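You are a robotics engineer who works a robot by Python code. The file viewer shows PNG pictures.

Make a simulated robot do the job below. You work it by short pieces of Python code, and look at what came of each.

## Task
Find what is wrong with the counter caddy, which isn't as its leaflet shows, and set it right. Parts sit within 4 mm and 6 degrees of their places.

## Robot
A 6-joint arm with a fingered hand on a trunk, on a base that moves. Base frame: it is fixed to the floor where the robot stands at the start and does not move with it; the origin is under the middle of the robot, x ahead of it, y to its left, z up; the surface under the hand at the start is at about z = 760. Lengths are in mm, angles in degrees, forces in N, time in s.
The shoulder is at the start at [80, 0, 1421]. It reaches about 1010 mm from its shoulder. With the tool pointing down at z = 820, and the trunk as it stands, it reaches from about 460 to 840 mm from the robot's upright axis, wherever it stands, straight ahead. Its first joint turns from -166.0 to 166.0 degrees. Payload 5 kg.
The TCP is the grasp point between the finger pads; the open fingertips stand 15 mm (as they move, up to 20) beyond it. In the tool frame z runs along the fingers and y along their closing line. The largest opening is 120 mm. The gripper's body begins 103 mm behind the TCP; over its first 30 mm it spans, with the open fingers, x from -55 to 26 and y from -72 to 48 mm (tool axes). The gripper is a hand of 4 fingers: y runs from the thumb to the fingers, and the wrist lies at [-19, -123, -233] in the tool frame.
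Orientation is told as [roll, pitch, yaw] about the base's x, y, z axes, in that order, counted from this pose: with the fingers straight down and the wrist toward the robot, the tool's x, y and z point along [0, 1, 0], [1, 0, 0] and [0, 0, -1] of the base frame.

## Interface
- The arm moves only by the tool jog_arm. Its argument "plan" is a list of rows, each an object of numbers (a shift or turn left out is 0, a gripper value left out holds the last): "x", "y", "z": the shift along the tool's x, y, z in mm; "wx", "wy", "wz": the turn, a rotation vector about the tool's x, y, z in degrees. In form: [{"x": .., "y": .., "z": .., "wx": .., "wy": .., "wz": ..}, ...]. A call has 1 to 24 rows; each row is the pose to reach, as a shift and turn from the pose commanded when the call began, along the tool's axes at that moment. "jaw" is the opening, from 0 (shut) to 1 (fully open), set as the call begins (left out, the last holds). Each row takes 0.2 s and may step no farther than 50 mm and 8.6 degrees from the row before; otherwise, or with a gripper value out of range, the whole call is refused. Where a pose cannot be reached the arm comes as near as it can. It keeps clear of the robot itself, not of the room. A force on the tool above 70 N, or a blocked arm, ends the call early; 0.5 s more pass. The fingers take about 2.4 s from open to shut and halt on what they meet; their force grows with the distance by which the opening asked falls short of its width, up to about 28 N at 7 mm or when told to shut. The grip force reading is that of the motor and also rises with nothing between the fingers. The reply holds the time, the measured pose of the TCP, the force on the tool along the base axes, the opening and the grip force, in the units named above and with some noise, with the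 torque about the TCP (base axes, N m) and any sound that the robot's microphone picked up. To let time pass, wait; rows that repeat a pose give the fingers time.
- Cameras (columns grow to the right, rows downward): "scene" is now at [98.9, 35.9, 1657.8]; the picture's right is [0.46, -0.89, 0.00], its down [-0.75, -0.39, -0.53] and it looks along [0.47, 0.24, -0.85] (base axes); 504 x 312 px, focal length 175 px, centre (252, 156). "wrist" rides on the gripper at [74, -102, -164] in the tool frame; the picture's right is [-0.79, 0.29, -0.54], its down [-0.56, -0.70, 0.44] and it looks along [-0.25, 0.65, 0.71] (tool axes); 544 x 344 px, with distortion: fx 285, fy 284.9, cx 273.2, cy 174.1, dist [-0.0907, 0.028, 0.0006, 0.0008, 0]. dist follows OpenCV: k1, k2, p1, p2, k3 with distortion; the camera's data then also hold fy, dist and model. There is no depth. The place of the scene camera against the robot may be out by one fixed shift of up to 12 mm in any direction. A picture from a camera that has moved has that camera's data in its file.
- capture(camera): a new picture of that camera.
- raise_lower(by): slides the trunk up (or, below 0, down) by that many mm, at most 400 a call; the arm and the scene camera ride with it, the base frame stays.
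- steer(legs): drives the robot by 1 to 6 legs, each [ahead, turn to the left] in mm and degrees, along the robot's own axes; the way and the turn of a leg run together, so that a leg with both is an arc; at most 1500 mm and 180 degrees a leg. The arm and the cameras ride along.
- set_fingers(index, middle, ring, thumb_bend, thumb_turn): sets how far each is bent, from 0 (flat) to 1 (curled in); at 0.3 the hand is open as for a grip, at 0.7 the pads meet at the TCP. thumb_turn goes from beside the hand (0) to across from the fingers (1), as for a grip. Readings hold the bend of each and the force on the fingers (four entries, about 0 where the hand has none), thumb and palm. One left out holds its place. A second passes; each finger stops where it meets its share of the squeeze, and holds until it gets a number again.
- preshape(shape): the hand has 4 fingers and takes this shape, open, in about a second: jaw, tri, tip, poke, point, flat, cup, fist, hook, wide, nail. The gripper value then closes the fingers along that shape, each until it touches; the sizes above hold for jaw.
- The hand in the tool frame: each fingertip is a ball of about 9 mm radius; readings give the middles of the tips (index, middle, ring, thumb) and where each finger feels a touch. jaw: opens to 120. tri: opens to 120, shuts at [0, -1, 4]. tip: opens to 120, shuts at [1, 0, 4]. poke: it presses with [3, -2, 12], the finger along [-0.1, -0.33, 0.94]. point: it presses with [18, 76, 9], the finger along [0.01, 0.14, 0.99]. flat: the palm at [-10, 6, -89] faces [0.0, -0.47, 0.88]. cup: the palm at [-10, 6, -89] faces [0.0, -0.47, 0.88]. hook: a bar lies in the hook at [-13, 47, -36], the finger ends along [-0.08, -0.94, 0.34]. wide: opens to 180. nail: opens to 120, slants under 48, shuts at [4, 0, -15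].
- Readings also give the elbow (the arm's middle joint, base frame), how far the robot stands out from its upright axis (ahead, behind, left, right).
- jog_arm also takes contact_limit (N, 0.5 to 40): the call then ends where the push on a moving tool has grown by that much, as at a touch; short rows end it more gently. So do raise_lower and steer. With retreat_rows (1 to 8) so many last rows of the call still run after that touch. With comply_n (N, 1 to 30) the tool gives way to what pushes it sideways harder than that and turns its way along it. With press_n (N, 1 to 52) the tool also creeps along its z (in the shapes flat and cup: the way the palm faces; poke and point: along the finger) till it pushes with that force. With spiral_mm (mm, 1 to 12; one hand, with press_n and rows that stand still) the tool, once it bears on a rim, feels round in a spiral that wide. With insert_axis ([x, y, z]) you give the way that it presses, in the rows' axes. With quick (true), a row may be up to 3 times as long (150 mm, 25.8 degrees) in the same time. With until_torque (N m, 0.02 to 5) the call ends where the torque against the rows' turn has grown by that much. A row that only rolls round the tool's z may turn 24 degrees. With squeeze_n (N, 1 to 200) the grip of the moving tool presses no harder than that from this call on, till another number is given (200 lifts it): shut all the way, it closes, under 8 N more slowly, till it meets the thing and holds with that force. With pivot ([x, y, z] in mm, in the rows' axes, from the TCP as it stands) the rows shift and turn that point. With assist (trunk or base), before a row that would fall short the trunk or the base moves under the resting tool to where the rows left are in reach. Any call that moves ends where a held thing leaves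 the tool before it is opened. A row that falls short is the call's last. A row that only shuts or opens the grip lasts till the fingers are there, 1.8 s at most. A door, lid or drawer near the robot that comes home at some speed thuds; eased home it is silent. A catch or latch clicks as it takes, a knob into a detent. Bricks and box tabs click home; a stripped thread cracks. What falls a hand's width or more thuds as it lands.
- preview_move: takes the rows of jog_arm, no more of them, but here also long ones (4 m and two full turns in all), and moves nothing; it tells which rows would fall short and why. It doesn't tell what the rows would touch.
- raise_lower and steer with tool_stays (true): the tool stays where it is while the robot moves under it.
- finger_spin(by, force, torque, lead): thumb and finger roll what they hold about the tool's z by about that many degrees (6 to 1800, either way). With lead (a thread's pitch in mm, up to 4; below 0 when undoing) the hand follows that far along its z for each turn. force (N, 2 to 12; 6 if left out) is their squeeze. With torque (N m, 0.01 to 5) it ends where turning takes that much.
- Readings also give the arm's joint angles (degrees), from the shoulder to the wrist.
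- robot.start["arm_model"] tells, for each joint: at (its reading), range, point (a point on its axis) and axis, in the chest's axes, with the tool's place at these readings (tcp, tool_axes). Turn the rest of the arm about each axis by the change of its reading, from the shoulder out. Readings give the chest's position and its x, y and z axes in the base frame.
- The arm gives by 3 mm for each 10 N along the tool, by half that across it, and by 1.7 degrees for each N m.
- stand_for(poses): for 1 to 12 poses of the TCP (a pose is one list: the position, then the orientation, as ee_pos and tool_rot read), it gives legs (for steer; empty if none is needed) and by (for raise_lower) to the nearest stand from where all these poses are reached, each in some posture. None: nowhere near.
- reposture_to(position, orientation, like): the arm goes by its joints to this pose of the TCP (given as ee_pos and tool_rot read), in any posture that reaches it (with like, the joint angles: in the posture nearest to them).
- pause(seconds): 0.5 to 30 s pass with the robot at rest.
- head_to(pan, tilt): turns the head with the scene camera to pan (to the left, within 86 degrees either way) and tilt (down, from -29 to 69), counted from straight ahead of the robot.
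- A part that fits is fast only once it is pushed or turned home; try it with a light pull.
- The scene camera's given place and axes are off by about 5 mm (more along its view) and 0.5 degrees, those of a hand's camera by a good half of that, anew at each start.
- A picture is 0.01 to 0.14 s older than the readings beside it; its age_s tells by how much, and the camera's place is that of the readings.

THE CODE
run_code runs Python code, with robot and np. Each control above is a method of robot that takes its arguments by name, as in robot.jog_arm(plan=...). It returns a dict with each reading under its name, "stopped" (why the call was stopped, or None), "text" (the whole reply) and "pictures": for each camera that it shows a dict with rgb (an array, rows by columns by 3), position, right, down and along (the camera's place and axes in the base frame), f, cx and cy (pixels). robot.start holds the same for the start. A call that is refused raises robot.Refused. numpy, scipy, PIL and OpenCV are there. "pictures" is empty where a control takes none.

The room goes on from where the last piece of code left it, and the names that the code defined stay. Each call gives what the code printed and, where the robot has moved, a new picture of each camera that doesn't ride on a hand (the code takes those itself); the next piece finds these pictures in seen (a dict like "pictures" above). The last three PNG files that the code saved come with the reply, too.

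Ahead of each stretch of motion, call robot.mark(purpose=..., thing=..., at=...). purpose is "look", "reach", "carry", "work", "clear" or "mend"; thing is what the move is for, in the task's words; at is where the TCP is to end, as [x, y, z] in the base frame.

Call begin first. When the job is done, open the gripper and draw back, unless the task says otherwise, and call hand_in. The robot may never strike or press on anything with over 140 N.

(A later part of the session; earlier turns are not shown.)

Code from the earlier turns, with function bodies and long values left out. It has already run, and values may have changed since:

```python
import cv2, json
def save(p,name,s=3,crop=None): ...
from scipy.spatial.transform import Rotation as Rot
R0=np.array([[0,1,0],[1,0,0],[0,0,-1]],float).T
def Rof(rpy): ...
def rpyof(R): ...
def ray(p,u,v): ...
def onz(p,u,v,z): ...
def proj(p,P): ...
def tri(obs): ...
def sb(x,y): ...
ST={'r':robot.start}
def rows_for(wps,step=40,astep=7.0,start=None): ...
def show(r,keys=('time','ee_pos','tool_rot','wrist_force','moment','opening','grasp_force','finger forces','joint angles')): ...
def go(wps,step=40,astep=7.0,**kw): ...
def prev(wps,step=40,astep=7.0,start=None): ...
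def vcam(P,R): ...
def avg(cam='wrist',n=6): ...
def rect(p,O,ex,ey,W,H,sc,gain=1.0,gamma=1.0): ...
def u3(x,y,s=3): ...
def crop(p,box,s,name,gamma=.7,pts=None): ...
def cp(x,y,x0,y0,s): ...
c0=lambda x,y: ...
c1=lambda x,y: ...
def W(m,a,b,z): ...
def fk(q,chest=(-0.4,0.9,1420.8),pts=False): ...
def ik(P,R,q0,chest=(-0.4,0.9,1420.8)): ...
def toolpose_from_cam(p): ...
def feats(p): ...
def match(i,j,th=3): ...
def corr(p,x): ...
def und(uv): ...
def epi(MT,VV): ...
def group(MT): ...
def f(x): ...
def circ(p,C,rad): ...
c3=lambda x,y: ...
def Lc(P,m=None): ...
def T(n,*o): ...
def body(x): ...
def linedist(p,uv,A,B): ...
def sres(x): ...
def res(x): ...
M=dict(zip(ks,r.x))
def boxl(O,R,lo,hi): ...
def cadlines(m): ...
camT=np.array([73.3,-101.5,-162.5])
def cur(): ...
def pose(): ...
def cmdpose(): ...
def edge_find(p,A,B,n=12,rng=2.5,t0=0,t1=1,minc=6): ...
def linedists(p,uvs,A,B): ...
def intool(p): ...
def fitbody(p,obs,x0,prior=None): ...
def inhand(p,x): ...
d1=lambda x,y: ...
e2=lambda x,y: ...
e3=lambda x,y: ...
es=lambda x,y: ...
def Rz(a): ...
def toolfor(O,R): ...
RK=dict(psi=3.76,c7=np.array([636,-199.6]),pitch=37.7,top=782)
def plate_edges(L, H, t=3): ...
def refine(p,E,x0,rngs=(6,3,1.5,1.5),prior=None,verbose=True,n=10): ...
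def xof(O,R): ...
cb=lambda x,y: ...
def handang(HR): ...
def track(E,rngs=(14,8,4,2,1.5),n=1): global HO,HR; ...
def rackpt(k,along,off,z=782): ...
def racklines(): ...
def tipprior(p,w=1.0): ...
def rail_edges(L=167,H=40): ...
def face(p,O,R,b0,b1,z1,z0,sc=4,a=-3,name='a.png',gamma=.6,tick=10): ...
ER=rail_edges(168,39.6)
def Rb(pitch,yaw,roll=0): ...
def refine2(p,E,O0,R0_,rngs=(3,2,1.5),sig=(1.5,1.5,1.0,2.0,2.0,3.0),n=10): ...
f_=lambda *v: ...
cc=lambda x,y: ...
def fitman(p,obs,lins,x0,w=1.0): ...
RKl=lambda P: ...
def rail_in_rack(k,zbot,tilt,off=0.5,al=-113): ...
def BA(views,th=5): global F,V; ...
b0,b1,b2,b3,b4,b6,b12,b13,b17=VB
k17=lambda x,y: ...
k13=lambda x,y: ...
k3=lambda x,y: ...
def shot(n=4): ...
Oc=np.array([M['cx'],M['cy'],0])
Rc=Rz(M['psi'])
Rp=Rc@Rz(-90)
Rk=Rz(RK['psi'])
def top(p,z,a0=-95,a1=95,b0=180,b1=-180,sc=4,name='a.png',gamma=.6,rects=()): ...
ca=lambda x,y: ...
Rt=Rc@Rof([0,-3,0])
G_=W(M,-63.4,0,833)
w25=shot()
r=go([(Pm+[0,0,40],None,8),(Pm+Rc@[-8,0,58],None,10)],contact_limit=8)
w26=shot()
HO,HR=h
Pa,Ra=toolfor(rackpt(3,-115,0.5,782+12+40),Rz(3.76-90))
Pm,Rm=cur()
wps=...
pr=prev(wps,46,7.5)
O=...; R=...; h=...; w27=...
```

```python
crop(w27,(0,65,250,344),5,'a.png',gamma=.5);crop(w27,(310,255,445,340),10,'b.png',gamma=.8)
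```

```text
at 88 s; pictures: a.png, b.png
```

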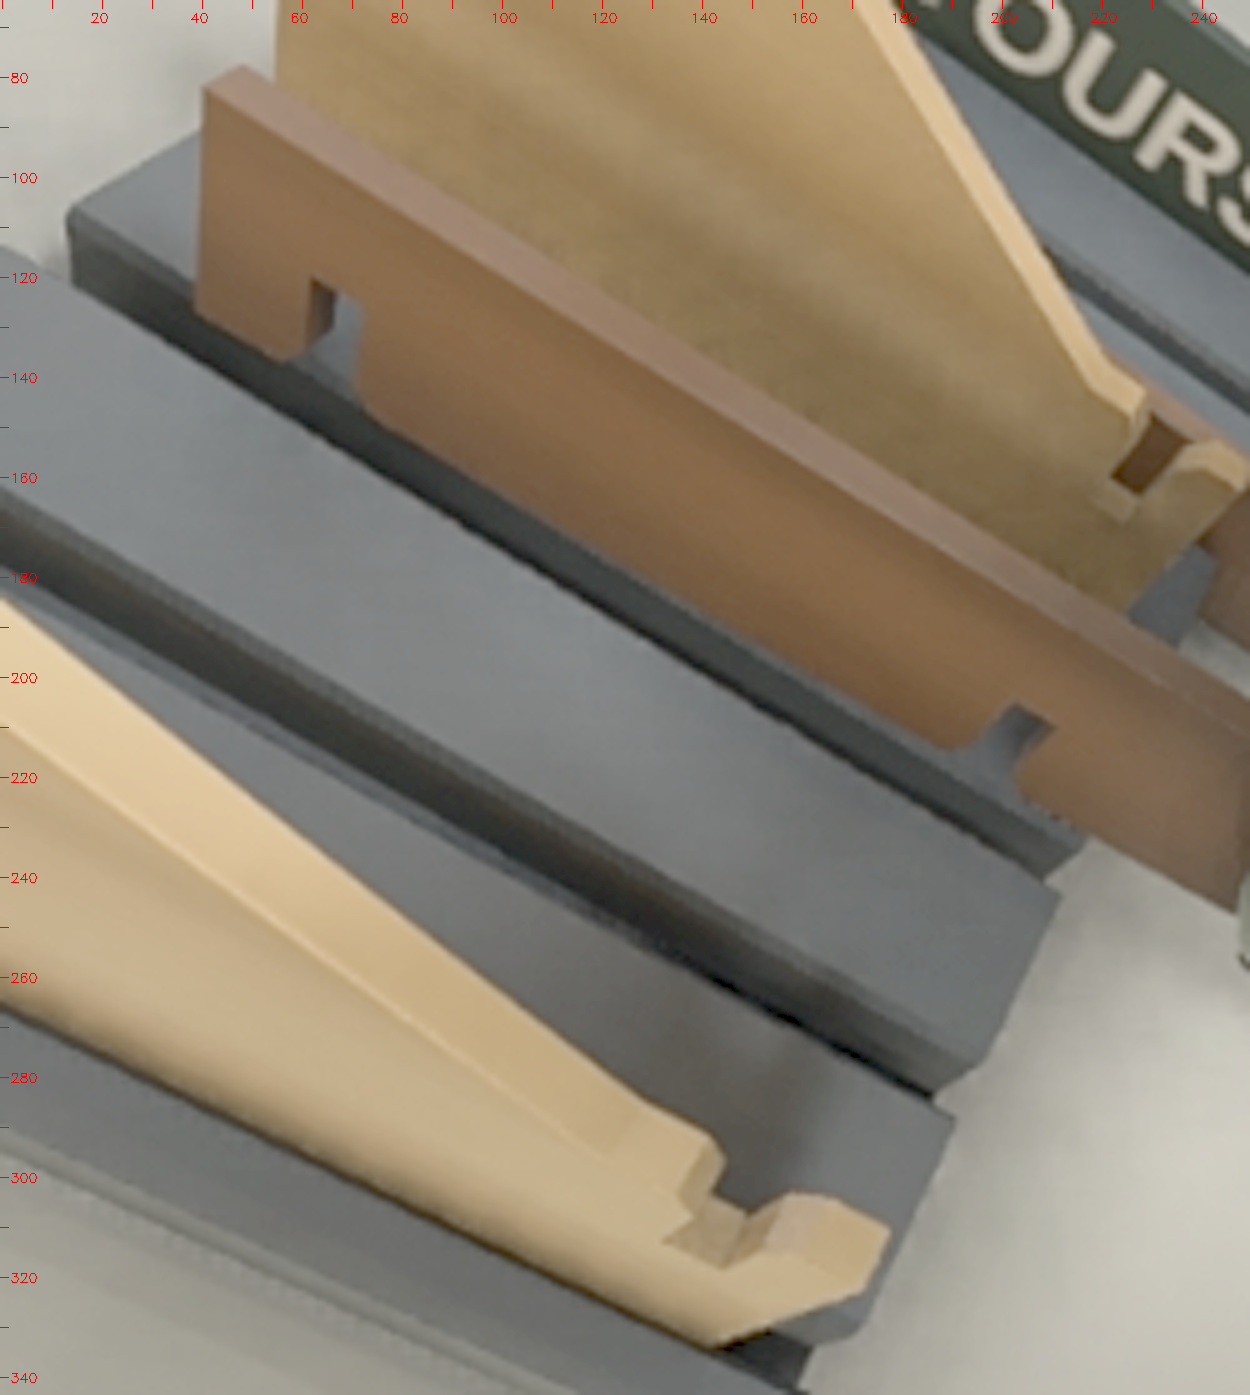

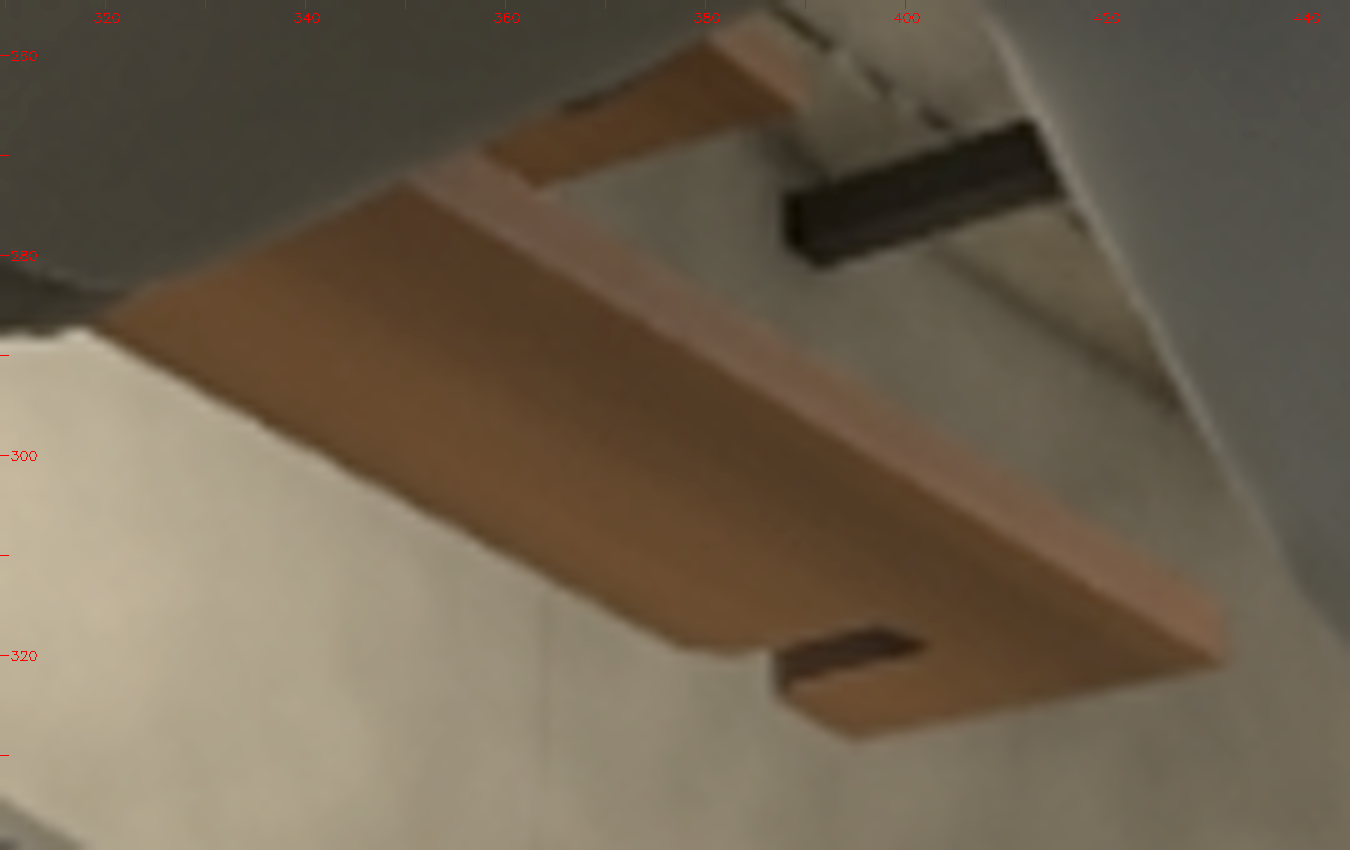

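```python
ca=lambda x,y:cp(x,y,0,65,5);cb=lambda x,y:cp(x,y,310,255,10)
obs=[(ca(205,88),(-3,168,0)),(ca(243,64),(3,168,0)),(ca(196,310),(-3,168,-39.6)),(cb(1226,662),(-3,-168,0)),(cb(1222,605),(3,-168,0)),(cb(855,742),(-3,-168,-39.6))]
x=fitbody(w27,obs,xof(O,R));O,R=refine2(w27,ER,*body(x),rngs=(1.5,1.5),sig=(3,3,3,3,3,3));HO,HR=inhand(w27,xof(O,R));print(HO,handang(HR))
print('bottom in rack frame',RKl(O+R@[0,168,-39.6]),RKl(O+R@[0,25,-39.6]),RKl(O+R@[0,-168,-39.6]))
for n,xy in dict(s3farB=(74,204),s3near=(0,245),s3nearF=(1061,897),s3farF=(1089,838),s2farF=(990,1052),s2nearF=(956,1120),s2far=(0,487),s1farF=(861,1330)).items():
    print(n,RKl(onz(w27,*ca(*xy),782)),RKl(onz(w27,*ca(*xy),783)))
```

```text
fit [511.7 -56.6 837.1   0.2   2.  -84.5] res [-0.4 -0.1  0.3 -0.1  0.2  0.3  0.4  0.5 -0.3 -0.6 -0.1  0. ]
edges [9, 2, 7, 10, 10, 10] med 0.06 max 1.0 delta [-0.1 -0.6  0.2  0.2  0.4  0.2] pose [511.1 -56.5 837.3   0.3   2.3 -84.3]
[ -2.9   0.3 -11.9] [0.2 5.8 2.4]
bottom in rack frame [ 52.8 158.3 798.7] [-90.1 153.4 797.9] [-283.   146.8  796.8]
s3farB [ 82.9 147.6 782. ] [ 82.3 148.1 783. ]
s3near [ 83.2 158.6 782. ] [ 82.6 159.1 783. ]
s3nearF [-86.9 159.  782. ] [-86.7 159.6 783. ]
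s3farF [-87.  147.6 782. ] [-86.7 148.2 783. ]
s2farF [-87.1 185.7 782. ] [-86.9 186.1 783. ]
s2nearF [-86.8 196.4 782. ] [-86.5 196.7 783. ]
s2far [ 57.6 186.2 782. ] [ 57.1 186.5 783. ]
s1farF [-87.1 225.1 782. ] [-86.8 225.3 783. ]
at 88 s; pictures: none, as the robot has not moved
```

```python
RK['pitch']=38.1
A1=rail_in_rack(3,787,2,.8,-115);A2=rail_in_rack(3,775,2,.8,-115);A3=rail_in_rack(3,769,0.5,.8,-115);A4=rail_in_rack(3,760,0.5,.8,-115)
go([(*A1,4),(*A2,4),(*A3,3),(*A4,3)],astep=1.5,contact_limit=4);Pm,Rm=pose();print('rail bottom z',(Pm+Rm@(HO+HR@[0,0,-39.6]))[2])
w28=shot();crop(w28,(0,0,544,344),3,'a.png')
```

```text
stopped: stopped in row 11: the force on the tool changed by as much as was asked; the commanded pose now lies on the row's line, as far along as the tool got | time=91.3 ee_pos=[513.6, -55.6, 789.5] tool_rot=[0.6, -5.8, -88.5] wrist_force=[0.9, -0.3, -0.3] moment=[-0.02, 0.01, 0.0] opening=2.4 grasp_force=12.1 finger forces=[6.5, 5.3, 0.0, 0.0, 11.9, 0.0] joint angles=[-12.5, 5.2, 0.0, 89.5, -42.9, -100.4, 95.2]
pose [513.2 -54.6 789.4] [0.63, -5.82, -88.4]
rail bottom z 761.6412568942712
at 91 s; pictures: scene, a.png
```

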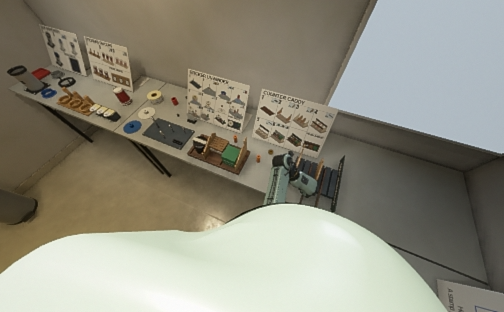

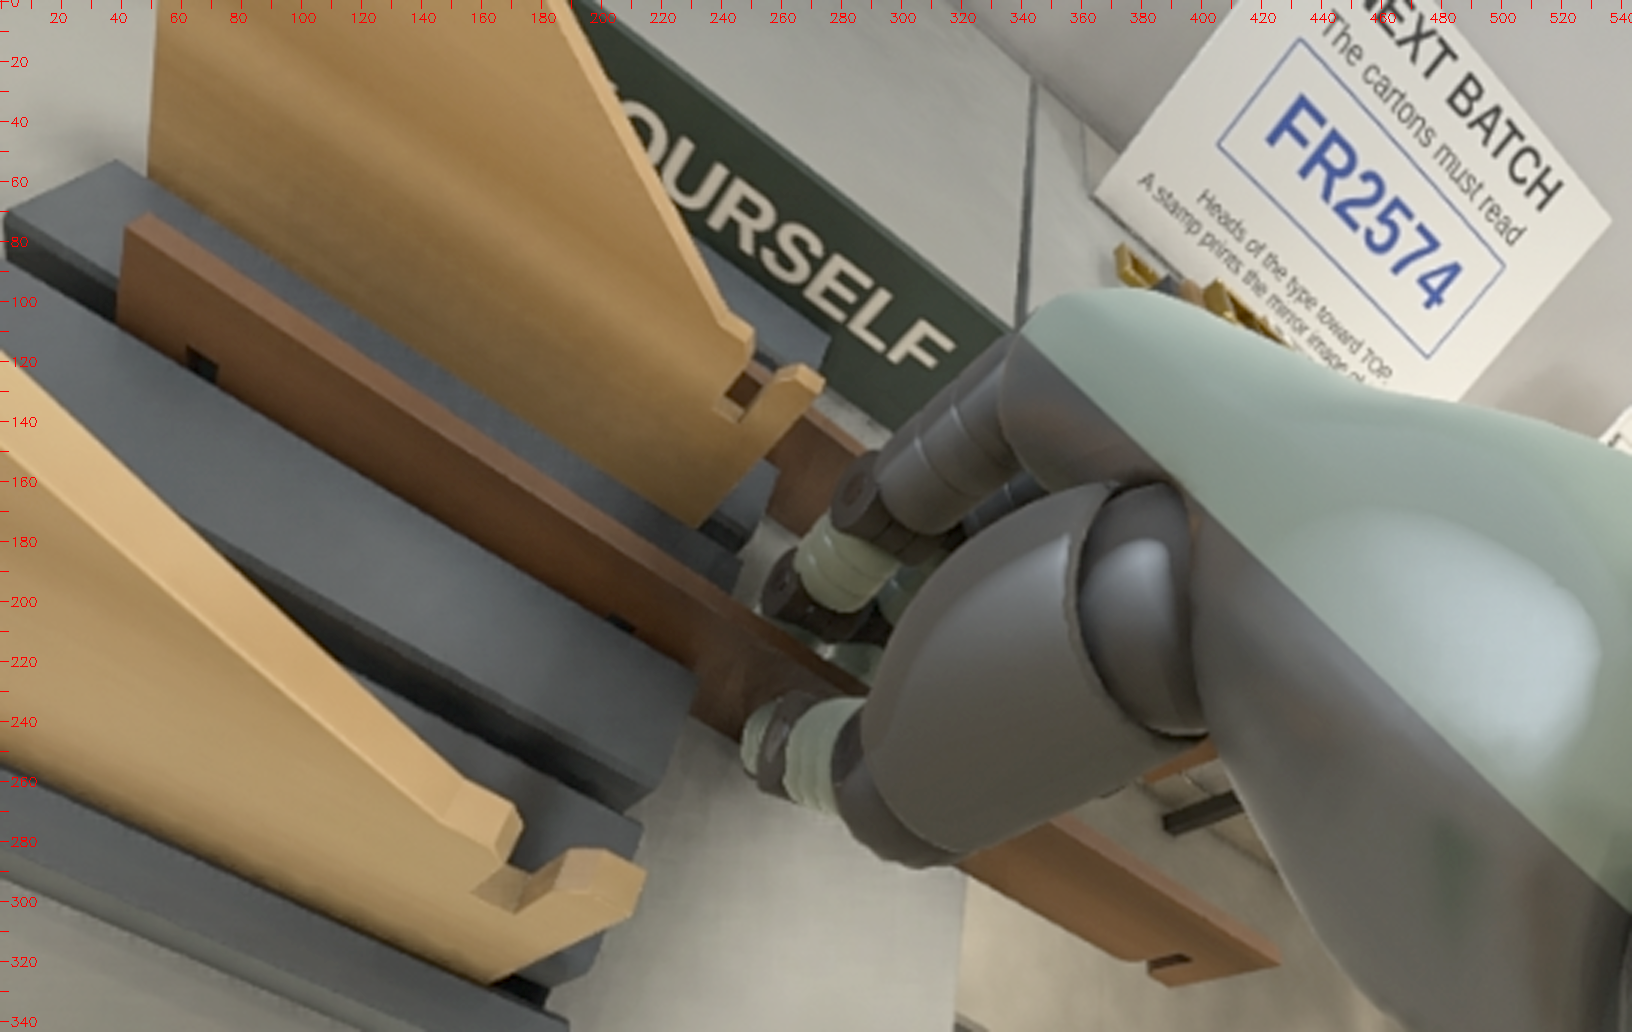

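```python
face(b3,rackpt(1,0,3.8,0),Rk@Rz(-90),0,95,930,760,7,a=0,name='a.png')
face(b6,Oc+Rc@[0,-146.6,0],Rp,0,95,940,780,7,a=0,name='b.png')
face(w27,rackpt(4,0,3.8,0),Rk@Rz(-90),-95,95,890,760,7,a=0,name='c.png')
```

```text
at 91 s; pictures: a.png, b.png, c.png
```

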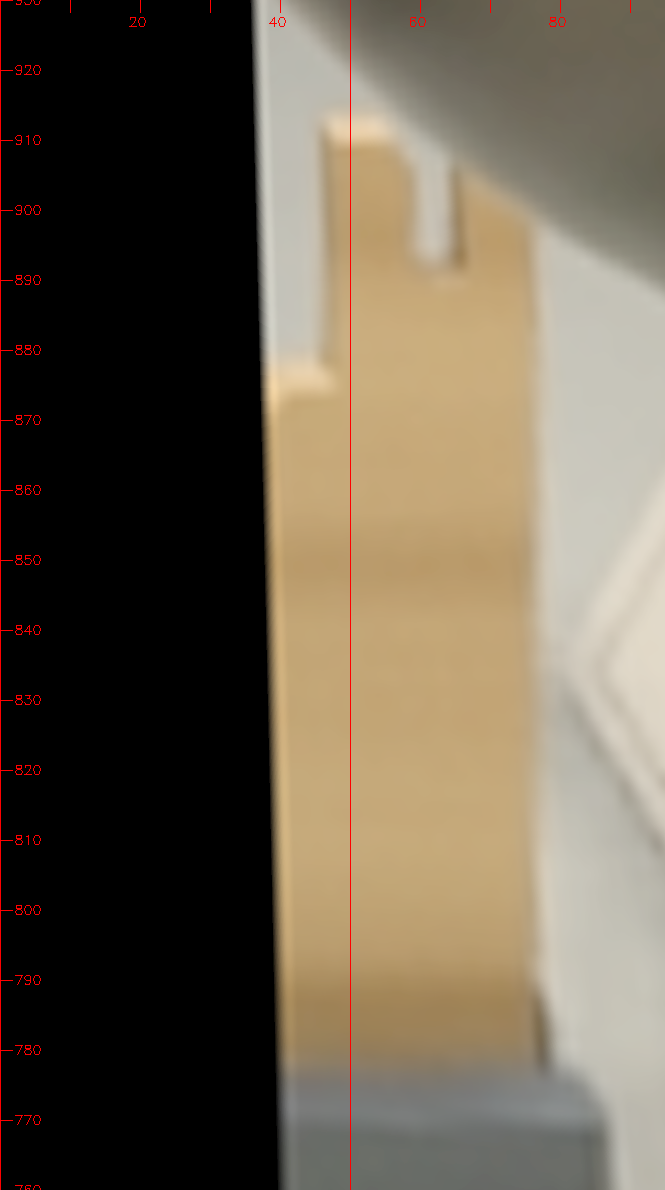

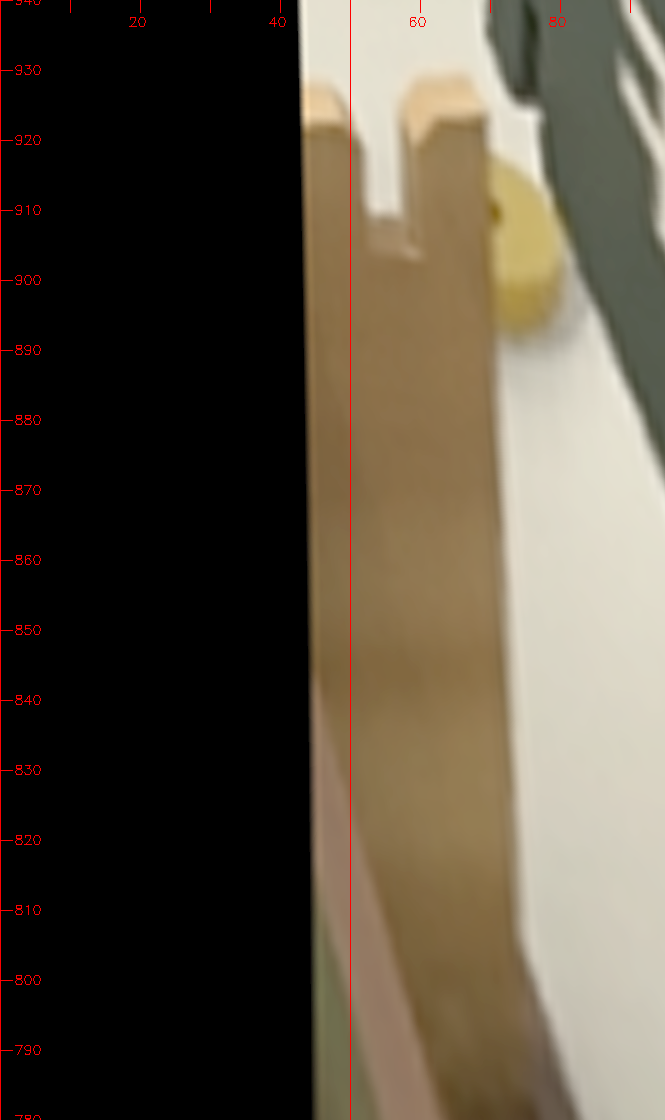

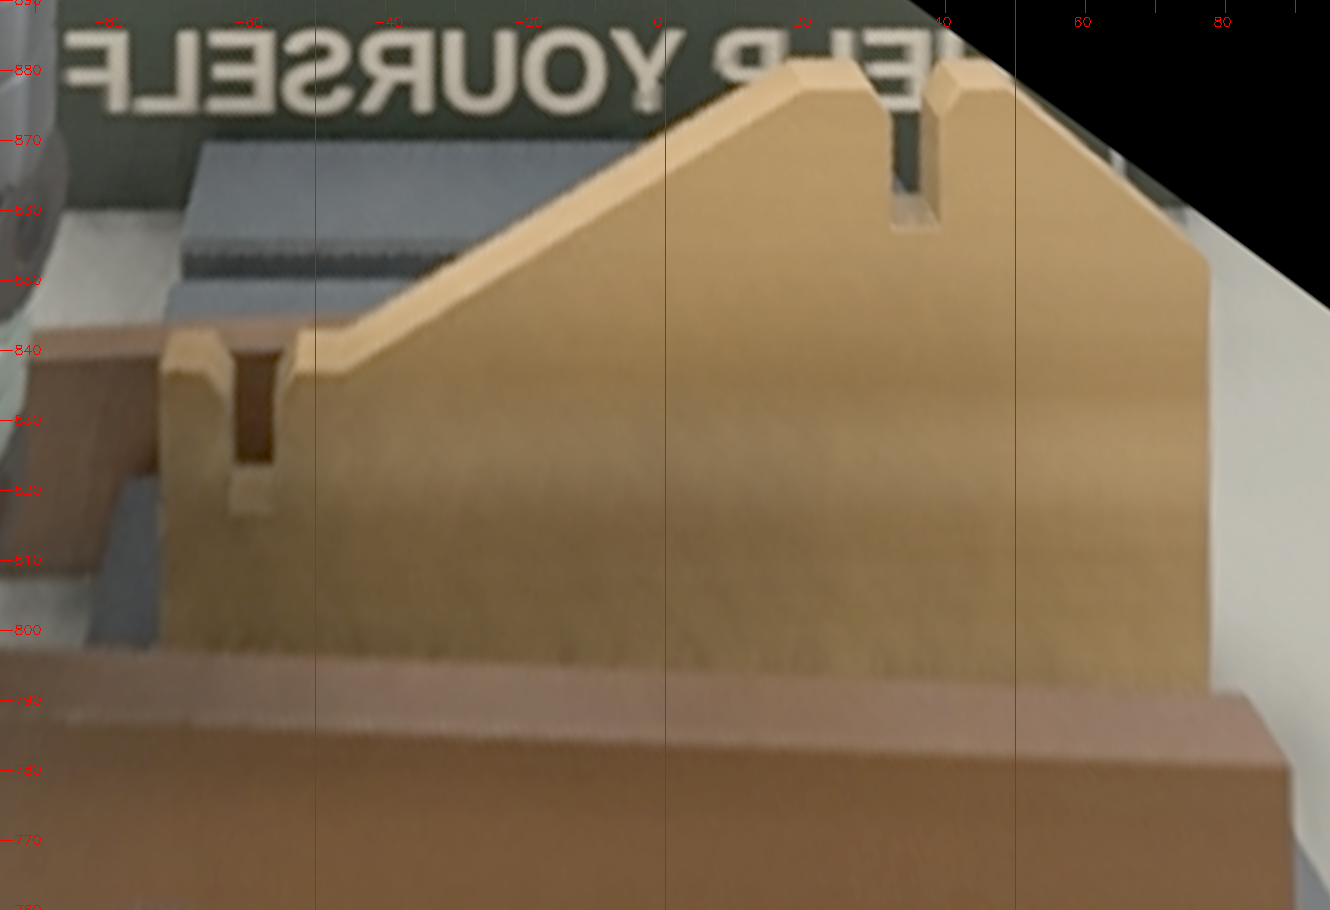

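```python
# panel frame: x along a (to the back), y across (b), z up, origin at bottom middle
PD=[(-75,0),(-75,72),(-68,72),(-65.2,69),(-65.2,52),(-58.4,52),(-58.4,69),(-55.6,72),(-48.2,72),(17,112.8),(26.4,112.8),(29.3,109.8),(29.3,92.8),(36.2,92.8),(36.2,109.8),(39.1,112.8)]
PE=PD+[(44.5,112.8),(44.5,148.8),(54,148.8),(56.8,145.8),(56.8,128.8),(63.8,128.8),(63.8,145.8),(66.6,148.8),(75,148.8),(75,0),(-75,0)]
PD=PD+[(46.5,112.8),(75,87.5),(75,0),(-75,0)]
def outline(O,R,prof,y): 
    P=np.array([O+R@[a,y,h] for a,h in prof]);return np.concatenate([np.linspace(P[i],P[i+1],8) for i in range(len(P)-1)])
def panel_grip(O,R,tilt=28,th=(12.3,98.8)):
    Rt=R@Rot.from_euler('y',-tilt,degrees=True).as_matrix()@Rof([0,-3,90]);return O+R@[th[0],0,th[1]]-Rt@[0,0,4.2],Rt
OE=rackpt(1,2.5,.8,764.5);OD=rackpt(4,2.9,.8,764.5)
q0=[10,20,0,80,40,-80,-90]
for n,(P,R) in dict(e=panel_grip(OE,Rk),eup=panel_grip(OE+[-20,0,130],Rk),d=panel_grip(OD,Rk),dup=panel_grip(OD+[-20,0,130],Rk),ce=panel_grip(W(M,0,149.5,770.5),Rc),ceup=panel_grip(W(M,0,149.5,900),Rc),cd=panel_grip(W(M,0,-50,770.5),Rc),cdup=panel_grip(W(M,0,-50,900),Rc)).items():
    az=np.degrees(np.arctan2(P[1],P[0]-80));qq,e=ik(P,R,[10-az,20,0,80,40,-70,-90+az*.6]);print(n,P,rpyof(R),qq,round(e,1),'cam',P+R@camT)
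```

```text
e [633.8  29.9 867. ] [-28.   -2.6  95.2] [  13.2   15.6    0.    87.    46.   -89.7 -112.1] 0.0 cam [502.9 -88.8 971.2]
eup [613.8  29.9 997. ] [-28.   -2.6  95.2] [  13.8   18.3    0.   105.9   48.3 -104.9  -96.5] 0.0 cam [ 482.9  -88.8 1101.2]
d [641.7 -84.1 867. ] [-28.   -2.6  95.2] [  25.    22.3    0.    77.    47.8  -96.  -122.4] 0.0 cam [ 510.8 -202.8  971.2]
dup [621.7 -84.1 997. ] [-28.   -2.6  95.2] [  26.    24.2    0.    96.6   51.9 -110.6 -106.2] 0.0 cam [ 490.8 -202.8 1101.2]
ce [516.9 624.2 873. ] [-28.   -2.6  95.1] [-53.5  33.9   0.   58.7  11.1 -46.3 -54.7] 0.0 cam [385.7 505.7 977.2]
ceup [ 516.9  624.2 1002.5] [-28.   -2.6  95.1] [-53.5  36.3   0.   76.4   8.7 -66.  -50.6] 0.0 cam [ 385.7  505.7 1106.7]
cd [529.6 425.1 873. ] [-28.   -2.6  95.1] [-37.5  12.8   0.   92.   22.1 -62.5 -69.1] 0.0 cam [398.4 306.6 977.2]
cdup [ 529.6  425.1 1002.5] [-28.   -2.6  95.1] [-37.5  18.5   0.  106.6  19.7 -81.5 -61.5] 0.0 cam [ 398.4  306.6 1106.7]
at 91 s; pictures: none, as the robot has not moved
```

```python
robot.mark(purpose='clear',thing='front rail',at=[511,-54,845])
Pm,Rm=cur()
rows=rows_for([(Pm,None),(Pm,None),(Pm+[-1,0,8],None),(Pm+[-2,0,30],None),(Pm+[-3,1,58],Rb(-3,-84))])
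r=robot.jog_arm(plan=rows,jaw=0.22);ST['r']=r;show(r)
PG,RG=panel_grip(OE,Rk);Ppre=PG-RG[:,2]*62
robot.mark(purpose='reach',thing='end panel in the rack',at=PG.round().tolist())
wps=[((514,-46,890),Rb(-12,-50)),((530,-22,915),Rb(-22,8)),((562,8,930),Rb(-27,58)),(Ppre,RG)]
print(len(rows_for(wps,40,8.4)))
pr=prev(wps,40,8.4)
if 'every row is in reach' in pr:
    go(wps,40,8.4,jaw=0.3);pose();w29=shot()
    crop(w29,(0,0,544,344),3,'a.png',pts=[(outline(OE,Rk,PE,-3),(255,0,0))]+[(l,(0,255,255)) for l in racklines()])
```

```text
stopped: None | time=94.1 ee_pos=[508.5, -56.9, 848.9] tool_rot=[2.8, -0.3, -84.2] wrist_force=[-0.6, 0.5, -0.6] moment=[0.0, -0.01, 0.0] opening=26.1 grasp_force=0.1 finger forces=[0.0, 0.1, 0.0, 0.0, 0.0, 0.0] joint angles=[-9.6, 2.3, 0.0, 104.9, -38.8, -103.7, 84.1]
23
would fall short: row 10, 11, 12, 13, 14, 15, 16, 17, 18, 19, 20 (row 10: the arm would meet the robot's body; short by 4.0 mm and 6.0 degrees; another posture of the arm reaches the last pose; with assist the robot looks for a place from which the rows are in reach)
fingertips at the last pose, as now bent (base frame): [[594.0, 48.0, 912.0], [615.0, 50.0, 923.0], [603.0, 15.0, 994.0], [607.0, 3.0, 917.0]]
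at 94 s; pictures: scene
```

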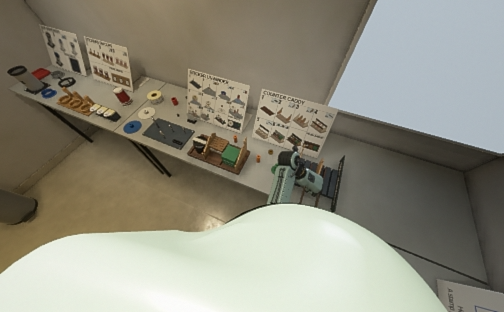

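```python
wps=[((540,-46,895),Rb(-4,-50)),((578,-22,928),Rb(-5,8)),((590,8,938),Rb(-15,58)),(Ppre,RG)]
print(len(rows_for(wps,40,8.4)))
pr=prev(wps,40,8.4)
if 'every row is in reach' in pr:
    go(wps,40,8.4,jaw=0.3);pose();w29=shot()
    crop(w29,(0,0,544,344),3,'a.png',pts=[(outline(OE,Rk,PE,-3),(255,0,0))]+[(l,(0,255,255)) for l in racklines()])
```

```text
24
every row is in reach
fingertips at the last pose, as now bent (base frame): [[594.0, 48.0, 912.0], [615.0, 50.0, 923.0], [603.0, 15.0, 994.0], [607.0, 3.0, 917.0]]
stopped: None | time=99.4 ee_pos=[604.0, 25.9, 919.6] tool_rot=[-28.2, -2.6, 95.1] wrist_force=[-0.5, 1.0, -0.3] moment=[0.03, 0.01, 0.0] opening=35.7 grasp_force=0.0 finger forces=[0.0, 0.0, 0.0, 0.0, 0.0, 0.1] joint angles=[14.4, 12.9, 0.0, 100.0, 46.8, -97.5, -105.3]
pose [603.6  26.5 921.4] [-28.07, -2.59, 95.07]
at 99 s; pictures: scene, a.png
```

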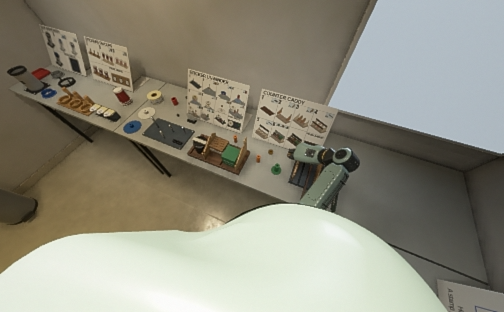

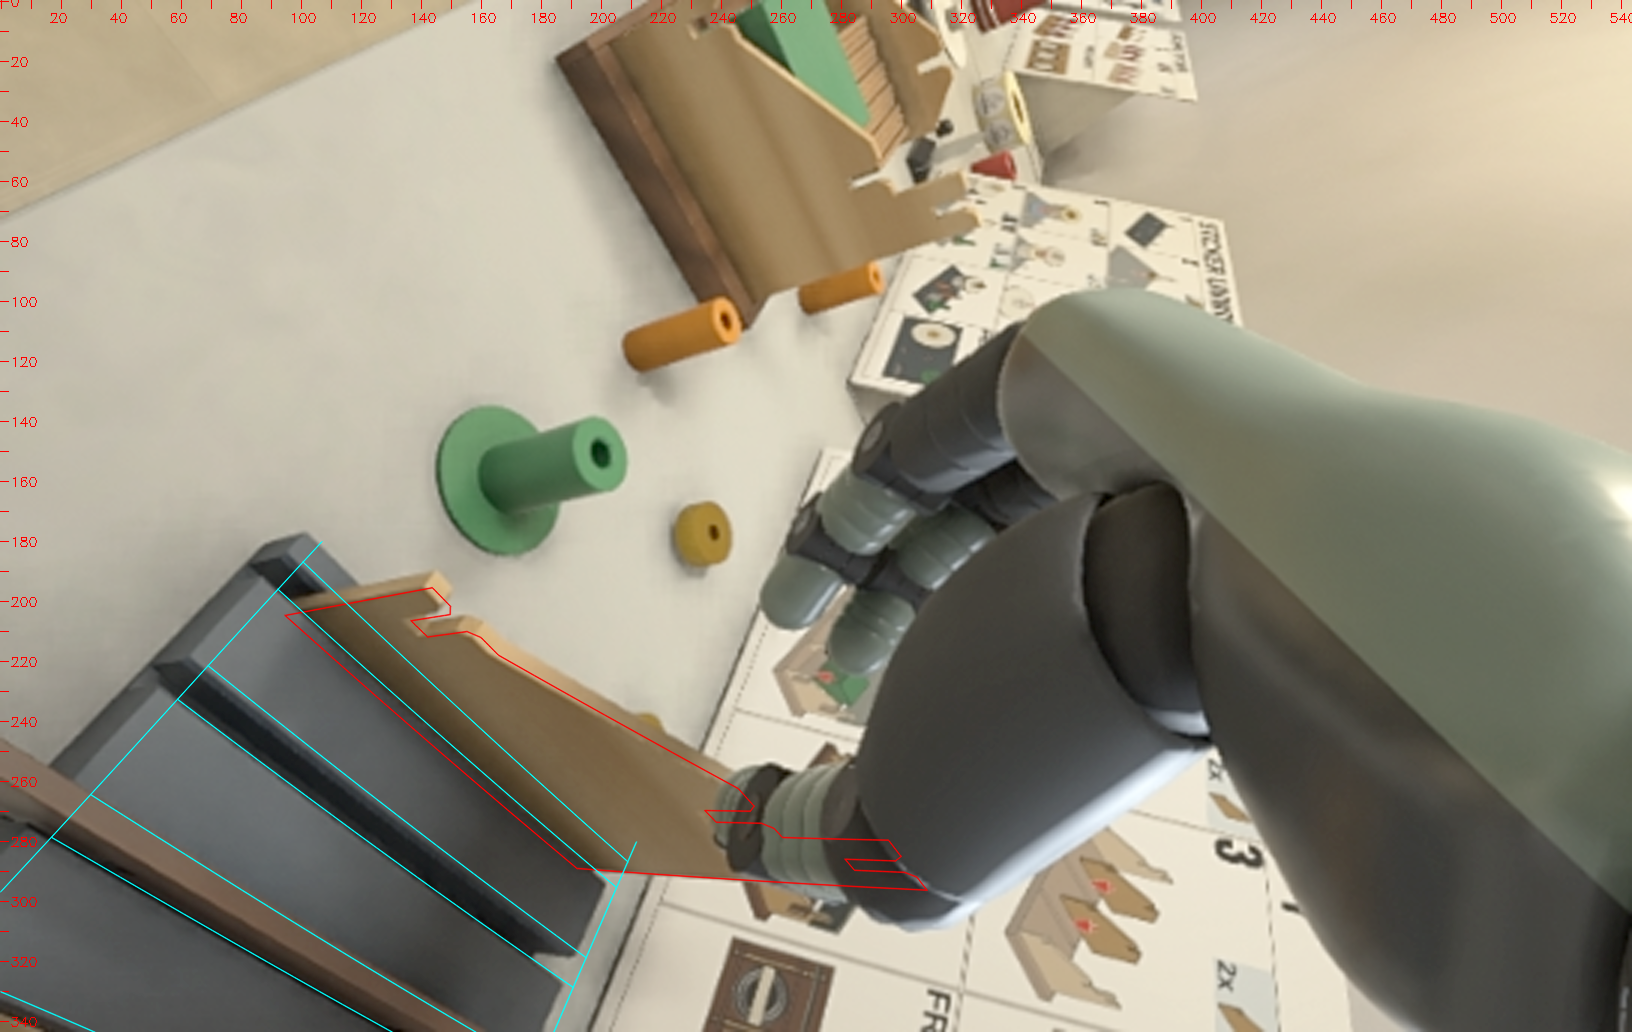

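```python
HANDPOLY=np.array([(335,105),(272,148),(246,198),(238,236),(234,268),(246,296),(300,316),(405,255),(455,344),(544,344),(544,140),(380,90)],np.float32)
def vis_edges(p,O,R,edges,masks=(),m=24):
    """cut edges (A,B) to the stretches outside the hand and the given polygons"""
    out=[]
    for A,B in edges:
        A,B=np.array(A,float),np.array(B,float);Ln=np.linalg.norm(B-A);e=min(.25,2.0/Ln);ts=np.linspace(e,1-e,m);uv=proj(p,O+(A+np.outer(ts,B-A))@R.T)
        ok=[3<u<541 and 3<v<341 and all(cv2.pointPolygonTest(np.array(pl,np.float32),(float(u),float(v)),False)<0 for pl in (HANDPOLY,*masks)) for u,v in uv]
        i=0
        while i<m:
            if ok[i]:
                j=i
                while j+1<m and ok[j+1]: j+=1
                if j-i>=3: out.append((A,B,ts[i],ts[j]))
                i=j+1
            else: i+=1
    return out
def panel_edges(bottom=True,end=True):
    E=[((-75,-3,20),(-75,-3,72)),((-75,3,20),(-75,3,72)),((-48.2,3,72),(17,3,112.8)),((-48.2,-3,72),(17,-3,112.8)),((75,-3,22),(75,-3,148 if end else 87)),((-75,3,72),(-68,3,72)),((-58.4,-3,54),(-58.4,-3,68))]
    if bottom: E+=[((-75,-3,0),(75,-3,0)),((-75,-3,0),(-75,-3,20)),((75,-3,0),(75,-3,22))]
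    return E
O,R=refine2(w29,vis_edges(w29,OE,Rk,panel_edges(False)),OE,Rk,rngs=(3,2,1.5),sig=(2,2,1,2,.5,1));print(RKl(O))
crop(w29,(70,170,270,310),7,'a.png',pts=[(outline(O,R,PE,-3),(255,0,0)),(outline(O,R,PE,3),(0,255,255))])
OE2,RE2=O,R
```

```text
edges [10, 9, 9, 9, 10, 10, 10] med 0.08 max 0.4 delta [-1.3 -0.4 -0.7  0.6 -0.2 -0.1] pose [622.2  28.9 763.8   0.6  -0.2   3.7]
[  1.2 229.  763.8]
at 99 s; pictures: a.png
```

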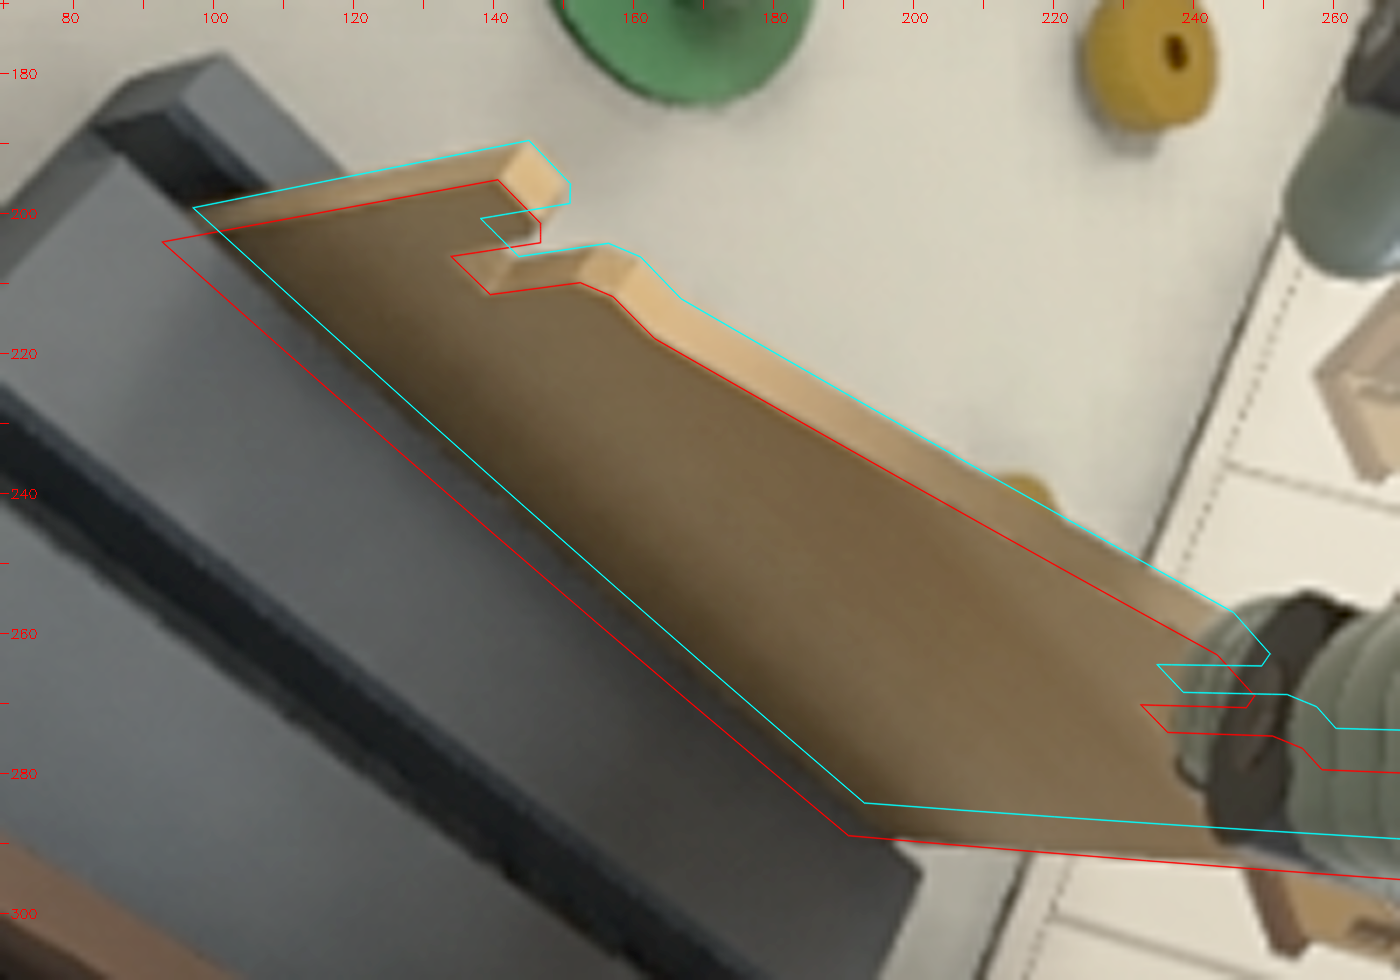

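```python
PG,RG=panel_grip(OE2,Rk,th=(12.0,98.0));print(PG)
go([(PG-RG[:,2]*24,RG,14)])
r=go([(PG,RG,6)],contact_limit=3);Pm,Rm=pose();print(r.get('touch'))
ft=np.array(r['fingertips']);print([RE2.T@(Pm+Rm@t-OE2) for t in ft])
w30=shot();O,R=refine2(w30,vis_edges(w30,OE2,RE2,panel_edges(False)),OE2,RE2,rngs=(3,2,1.5),sig=(2,2,1,2,.5,1));print([R.T@(w30['P']+w30['R']@t-O) for t in ft])
crop(w30,(0,0,544,344),3,'a.png',pts=[(outline(O,R,PE,-3),(255,0,0))])
```

```text
[632.2  29.4 865.6]
stopped: None | time=100.5 ee_pos=[620.8, 27.4, 885.4] tool_rot=[-27.8, -2.8, 94.9] wrist_force=[0.5, -0.1, -0.3] moment=[0.0, 0.01, -0.03] opening=35.7 grasp_force=0.0 finger forces=[0.1, 0.0, 0.0, 0.0, 0.0, 0.1] joint angles=[13.8, 14.1, 0.0, 92.2, 46.3, -92.6, -109.5]
stopped: None | time=102.0 ee_pos=[635.8, 28.6, 865.9] tool_rot=[-27.8, -2.9, 95.4] wrist_force=[-0.6, -0.1, -0.3] moment=[0.0, 0.0, -0.01] opening=35.7 grasp_force=0.0 finger forces=[0.0, 0.0, 0.1, 0.0, 0.1, 0.1] joint angles=[13.3, 16.0, 0.0, 86.2, 46.2, -89.8, -112.6]
pose [635.1  28.  864.5] [-27.84, -2.68, 95.39]
None
[array([ 5.3, 26.9, 91.4]), array([ 25.3,  26.9, 102.7]), array([ 12. , -11.2, 173.8]), array([ 15.6, -28.3,  96.9])]
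edges [10, 10, 10, 9, 10, 10] med 0.1 max 0.5 delta [-0.5  0.  -0.4  0.1  0.  -0.1] pose [621.7  29.  763.5   0.7  -0.2   3.6]
[array([ 5.7, 27.1, 91.7]), array([ 25.7,  27.1, 103. ]), array([ 12.4, -10.9, 174.2]), array([ 16.1, -28.2,  97.3])]
at 102 s; pictures: scene, a.png
```

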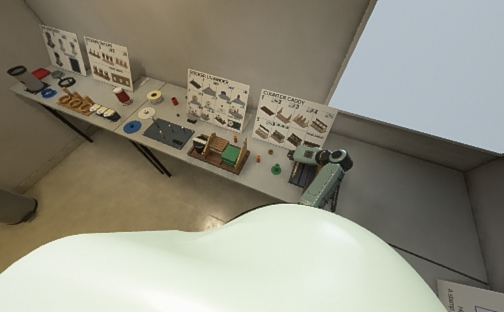

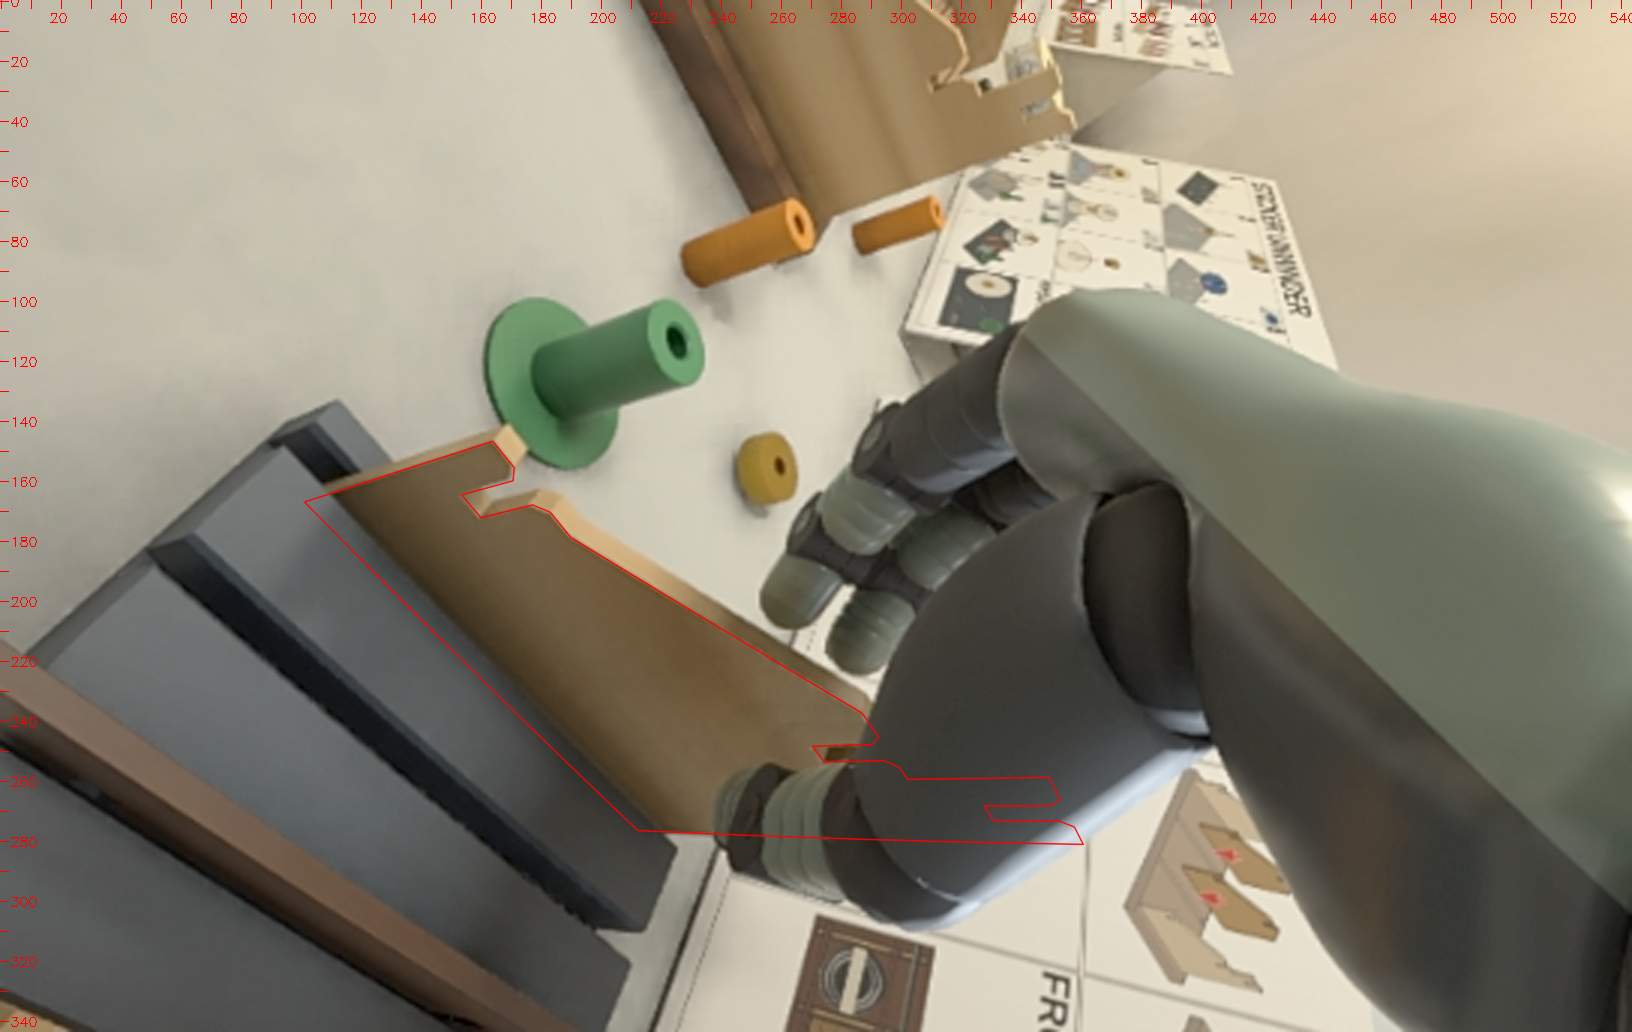

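```python
Pm,Rm=cur()
rows=rows_for([(Pm+Rk@[-4,0.5,0.5],None)])*6
r=robot.jog_arm(plan=rows,jaw=0.0,squeeze_n=14);ST['r']=r;show(r);print(r['fingertips'])
w31=shot();O,R=refine2(w31,vis_edges(w31,O,R,panel_edges(False)),O,R,rngs=(3,2,1.5),sig=(2,2,1,2,.5,1));HO,HR=inhand(w31,xof(O,R))
robot.mark(purpose='carry',thing='end panel, to the left end of the caddy',at=[517,624,873])
Pm,Rm=cur()
r=go([(Pm,None),(Pm+[0,0,32],None,6.5)],contact_limit=8);print(r['fingertips']);pose()
w32=shot();O=w32['P']+w32['R']@HO;R=w32['R']@HR
O,R=refine2(w32,vis_edges(w32,O,R,panel_edges()),O,R,rngs=(6,4,2,1.5),sig=(3,3,3,3,3,4));h=inhand(w32,xof(O,R))
print([R.T@(w32['P']+w32['R']@t-O) for t in np.array(r['fingertips'])])
crop(w32,(40,110,340,344),5,'a.png',pts=[(outline(O,R,PE,-3),(255,0,0)),(outline(O,R,PE,3),(0,255,255))])
```

```text
stopped: None | time=103.7 ee_pos=[631.7, 27.8, 866.1] tool_rot=[-27.8, -2.9, 95.4] wrist_force=[0.4, 0.2, -0.9] moment=[0.03, -0.01, 0.04] opening=2.2 grasp_force=13.3 finger forces=[2.9, 1.4, 0.0, 0.0, 4.2, 0.0] joint angles=[13.4, 15.4, 0.0, 87.1, 46.2, -90.1, -112.3]
[[11.2, 8.2, 4.7], [-11.6, 7.4, 4.1], [-32.7, -7.9, -65.9], [0.0, -14.3, 2.8]]
edges [8, 3, 0, 6, 10, 10] med 0.42 max 1.4 delta [ 0.2 -1.7 -1.2 -3.7 -1.3  1.6] pose [622.   27.3 762.2  -2.9  -1.4   5.2]
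stopped: None | time=105.6 ee_pos=[630.4, 29.2, 898.3] tool_rot=[-27.8, -2.9, 95.4] wrist_force=[0.6, 0.0, -0.3] moment=[-0.03, 0.0, -0.01] opening=2.1 grasp_force=14.2 finger forces=[6.9, 6.0, 0.0, 0.1, 12.9, 0.1] joint angles=[13.3, 16.0, 0.0, 91.9, 46.3, -93.7, -108.4]
[[11.2, 8.2, 4.7], [-11.6, 8.3, 5.5], [-34.0, -5.0, -77.8], [-0.3, -11.3, 3.2]]
pose [631.   29.  899.2] [-27.89, -2.78, 95.47]
edges [10, 10, 10, 9, 10, 8, 10, 10, 10] med 0.1 max 0.8 delta [-3.7 -1.9 -0.   1.5  4.1 -1.3] pose [617.9  25.4 796.4  -1.5   2.6   3.8]
[array([ 1.1,  8.8, 94.2]), array([ 21.2,   8.7, 105.1]), array([ -1.1, -11.4, 187.1]), array([ 10.9, -10.9,  99.9])]
at 106 s; pictures: scene, a.png
```

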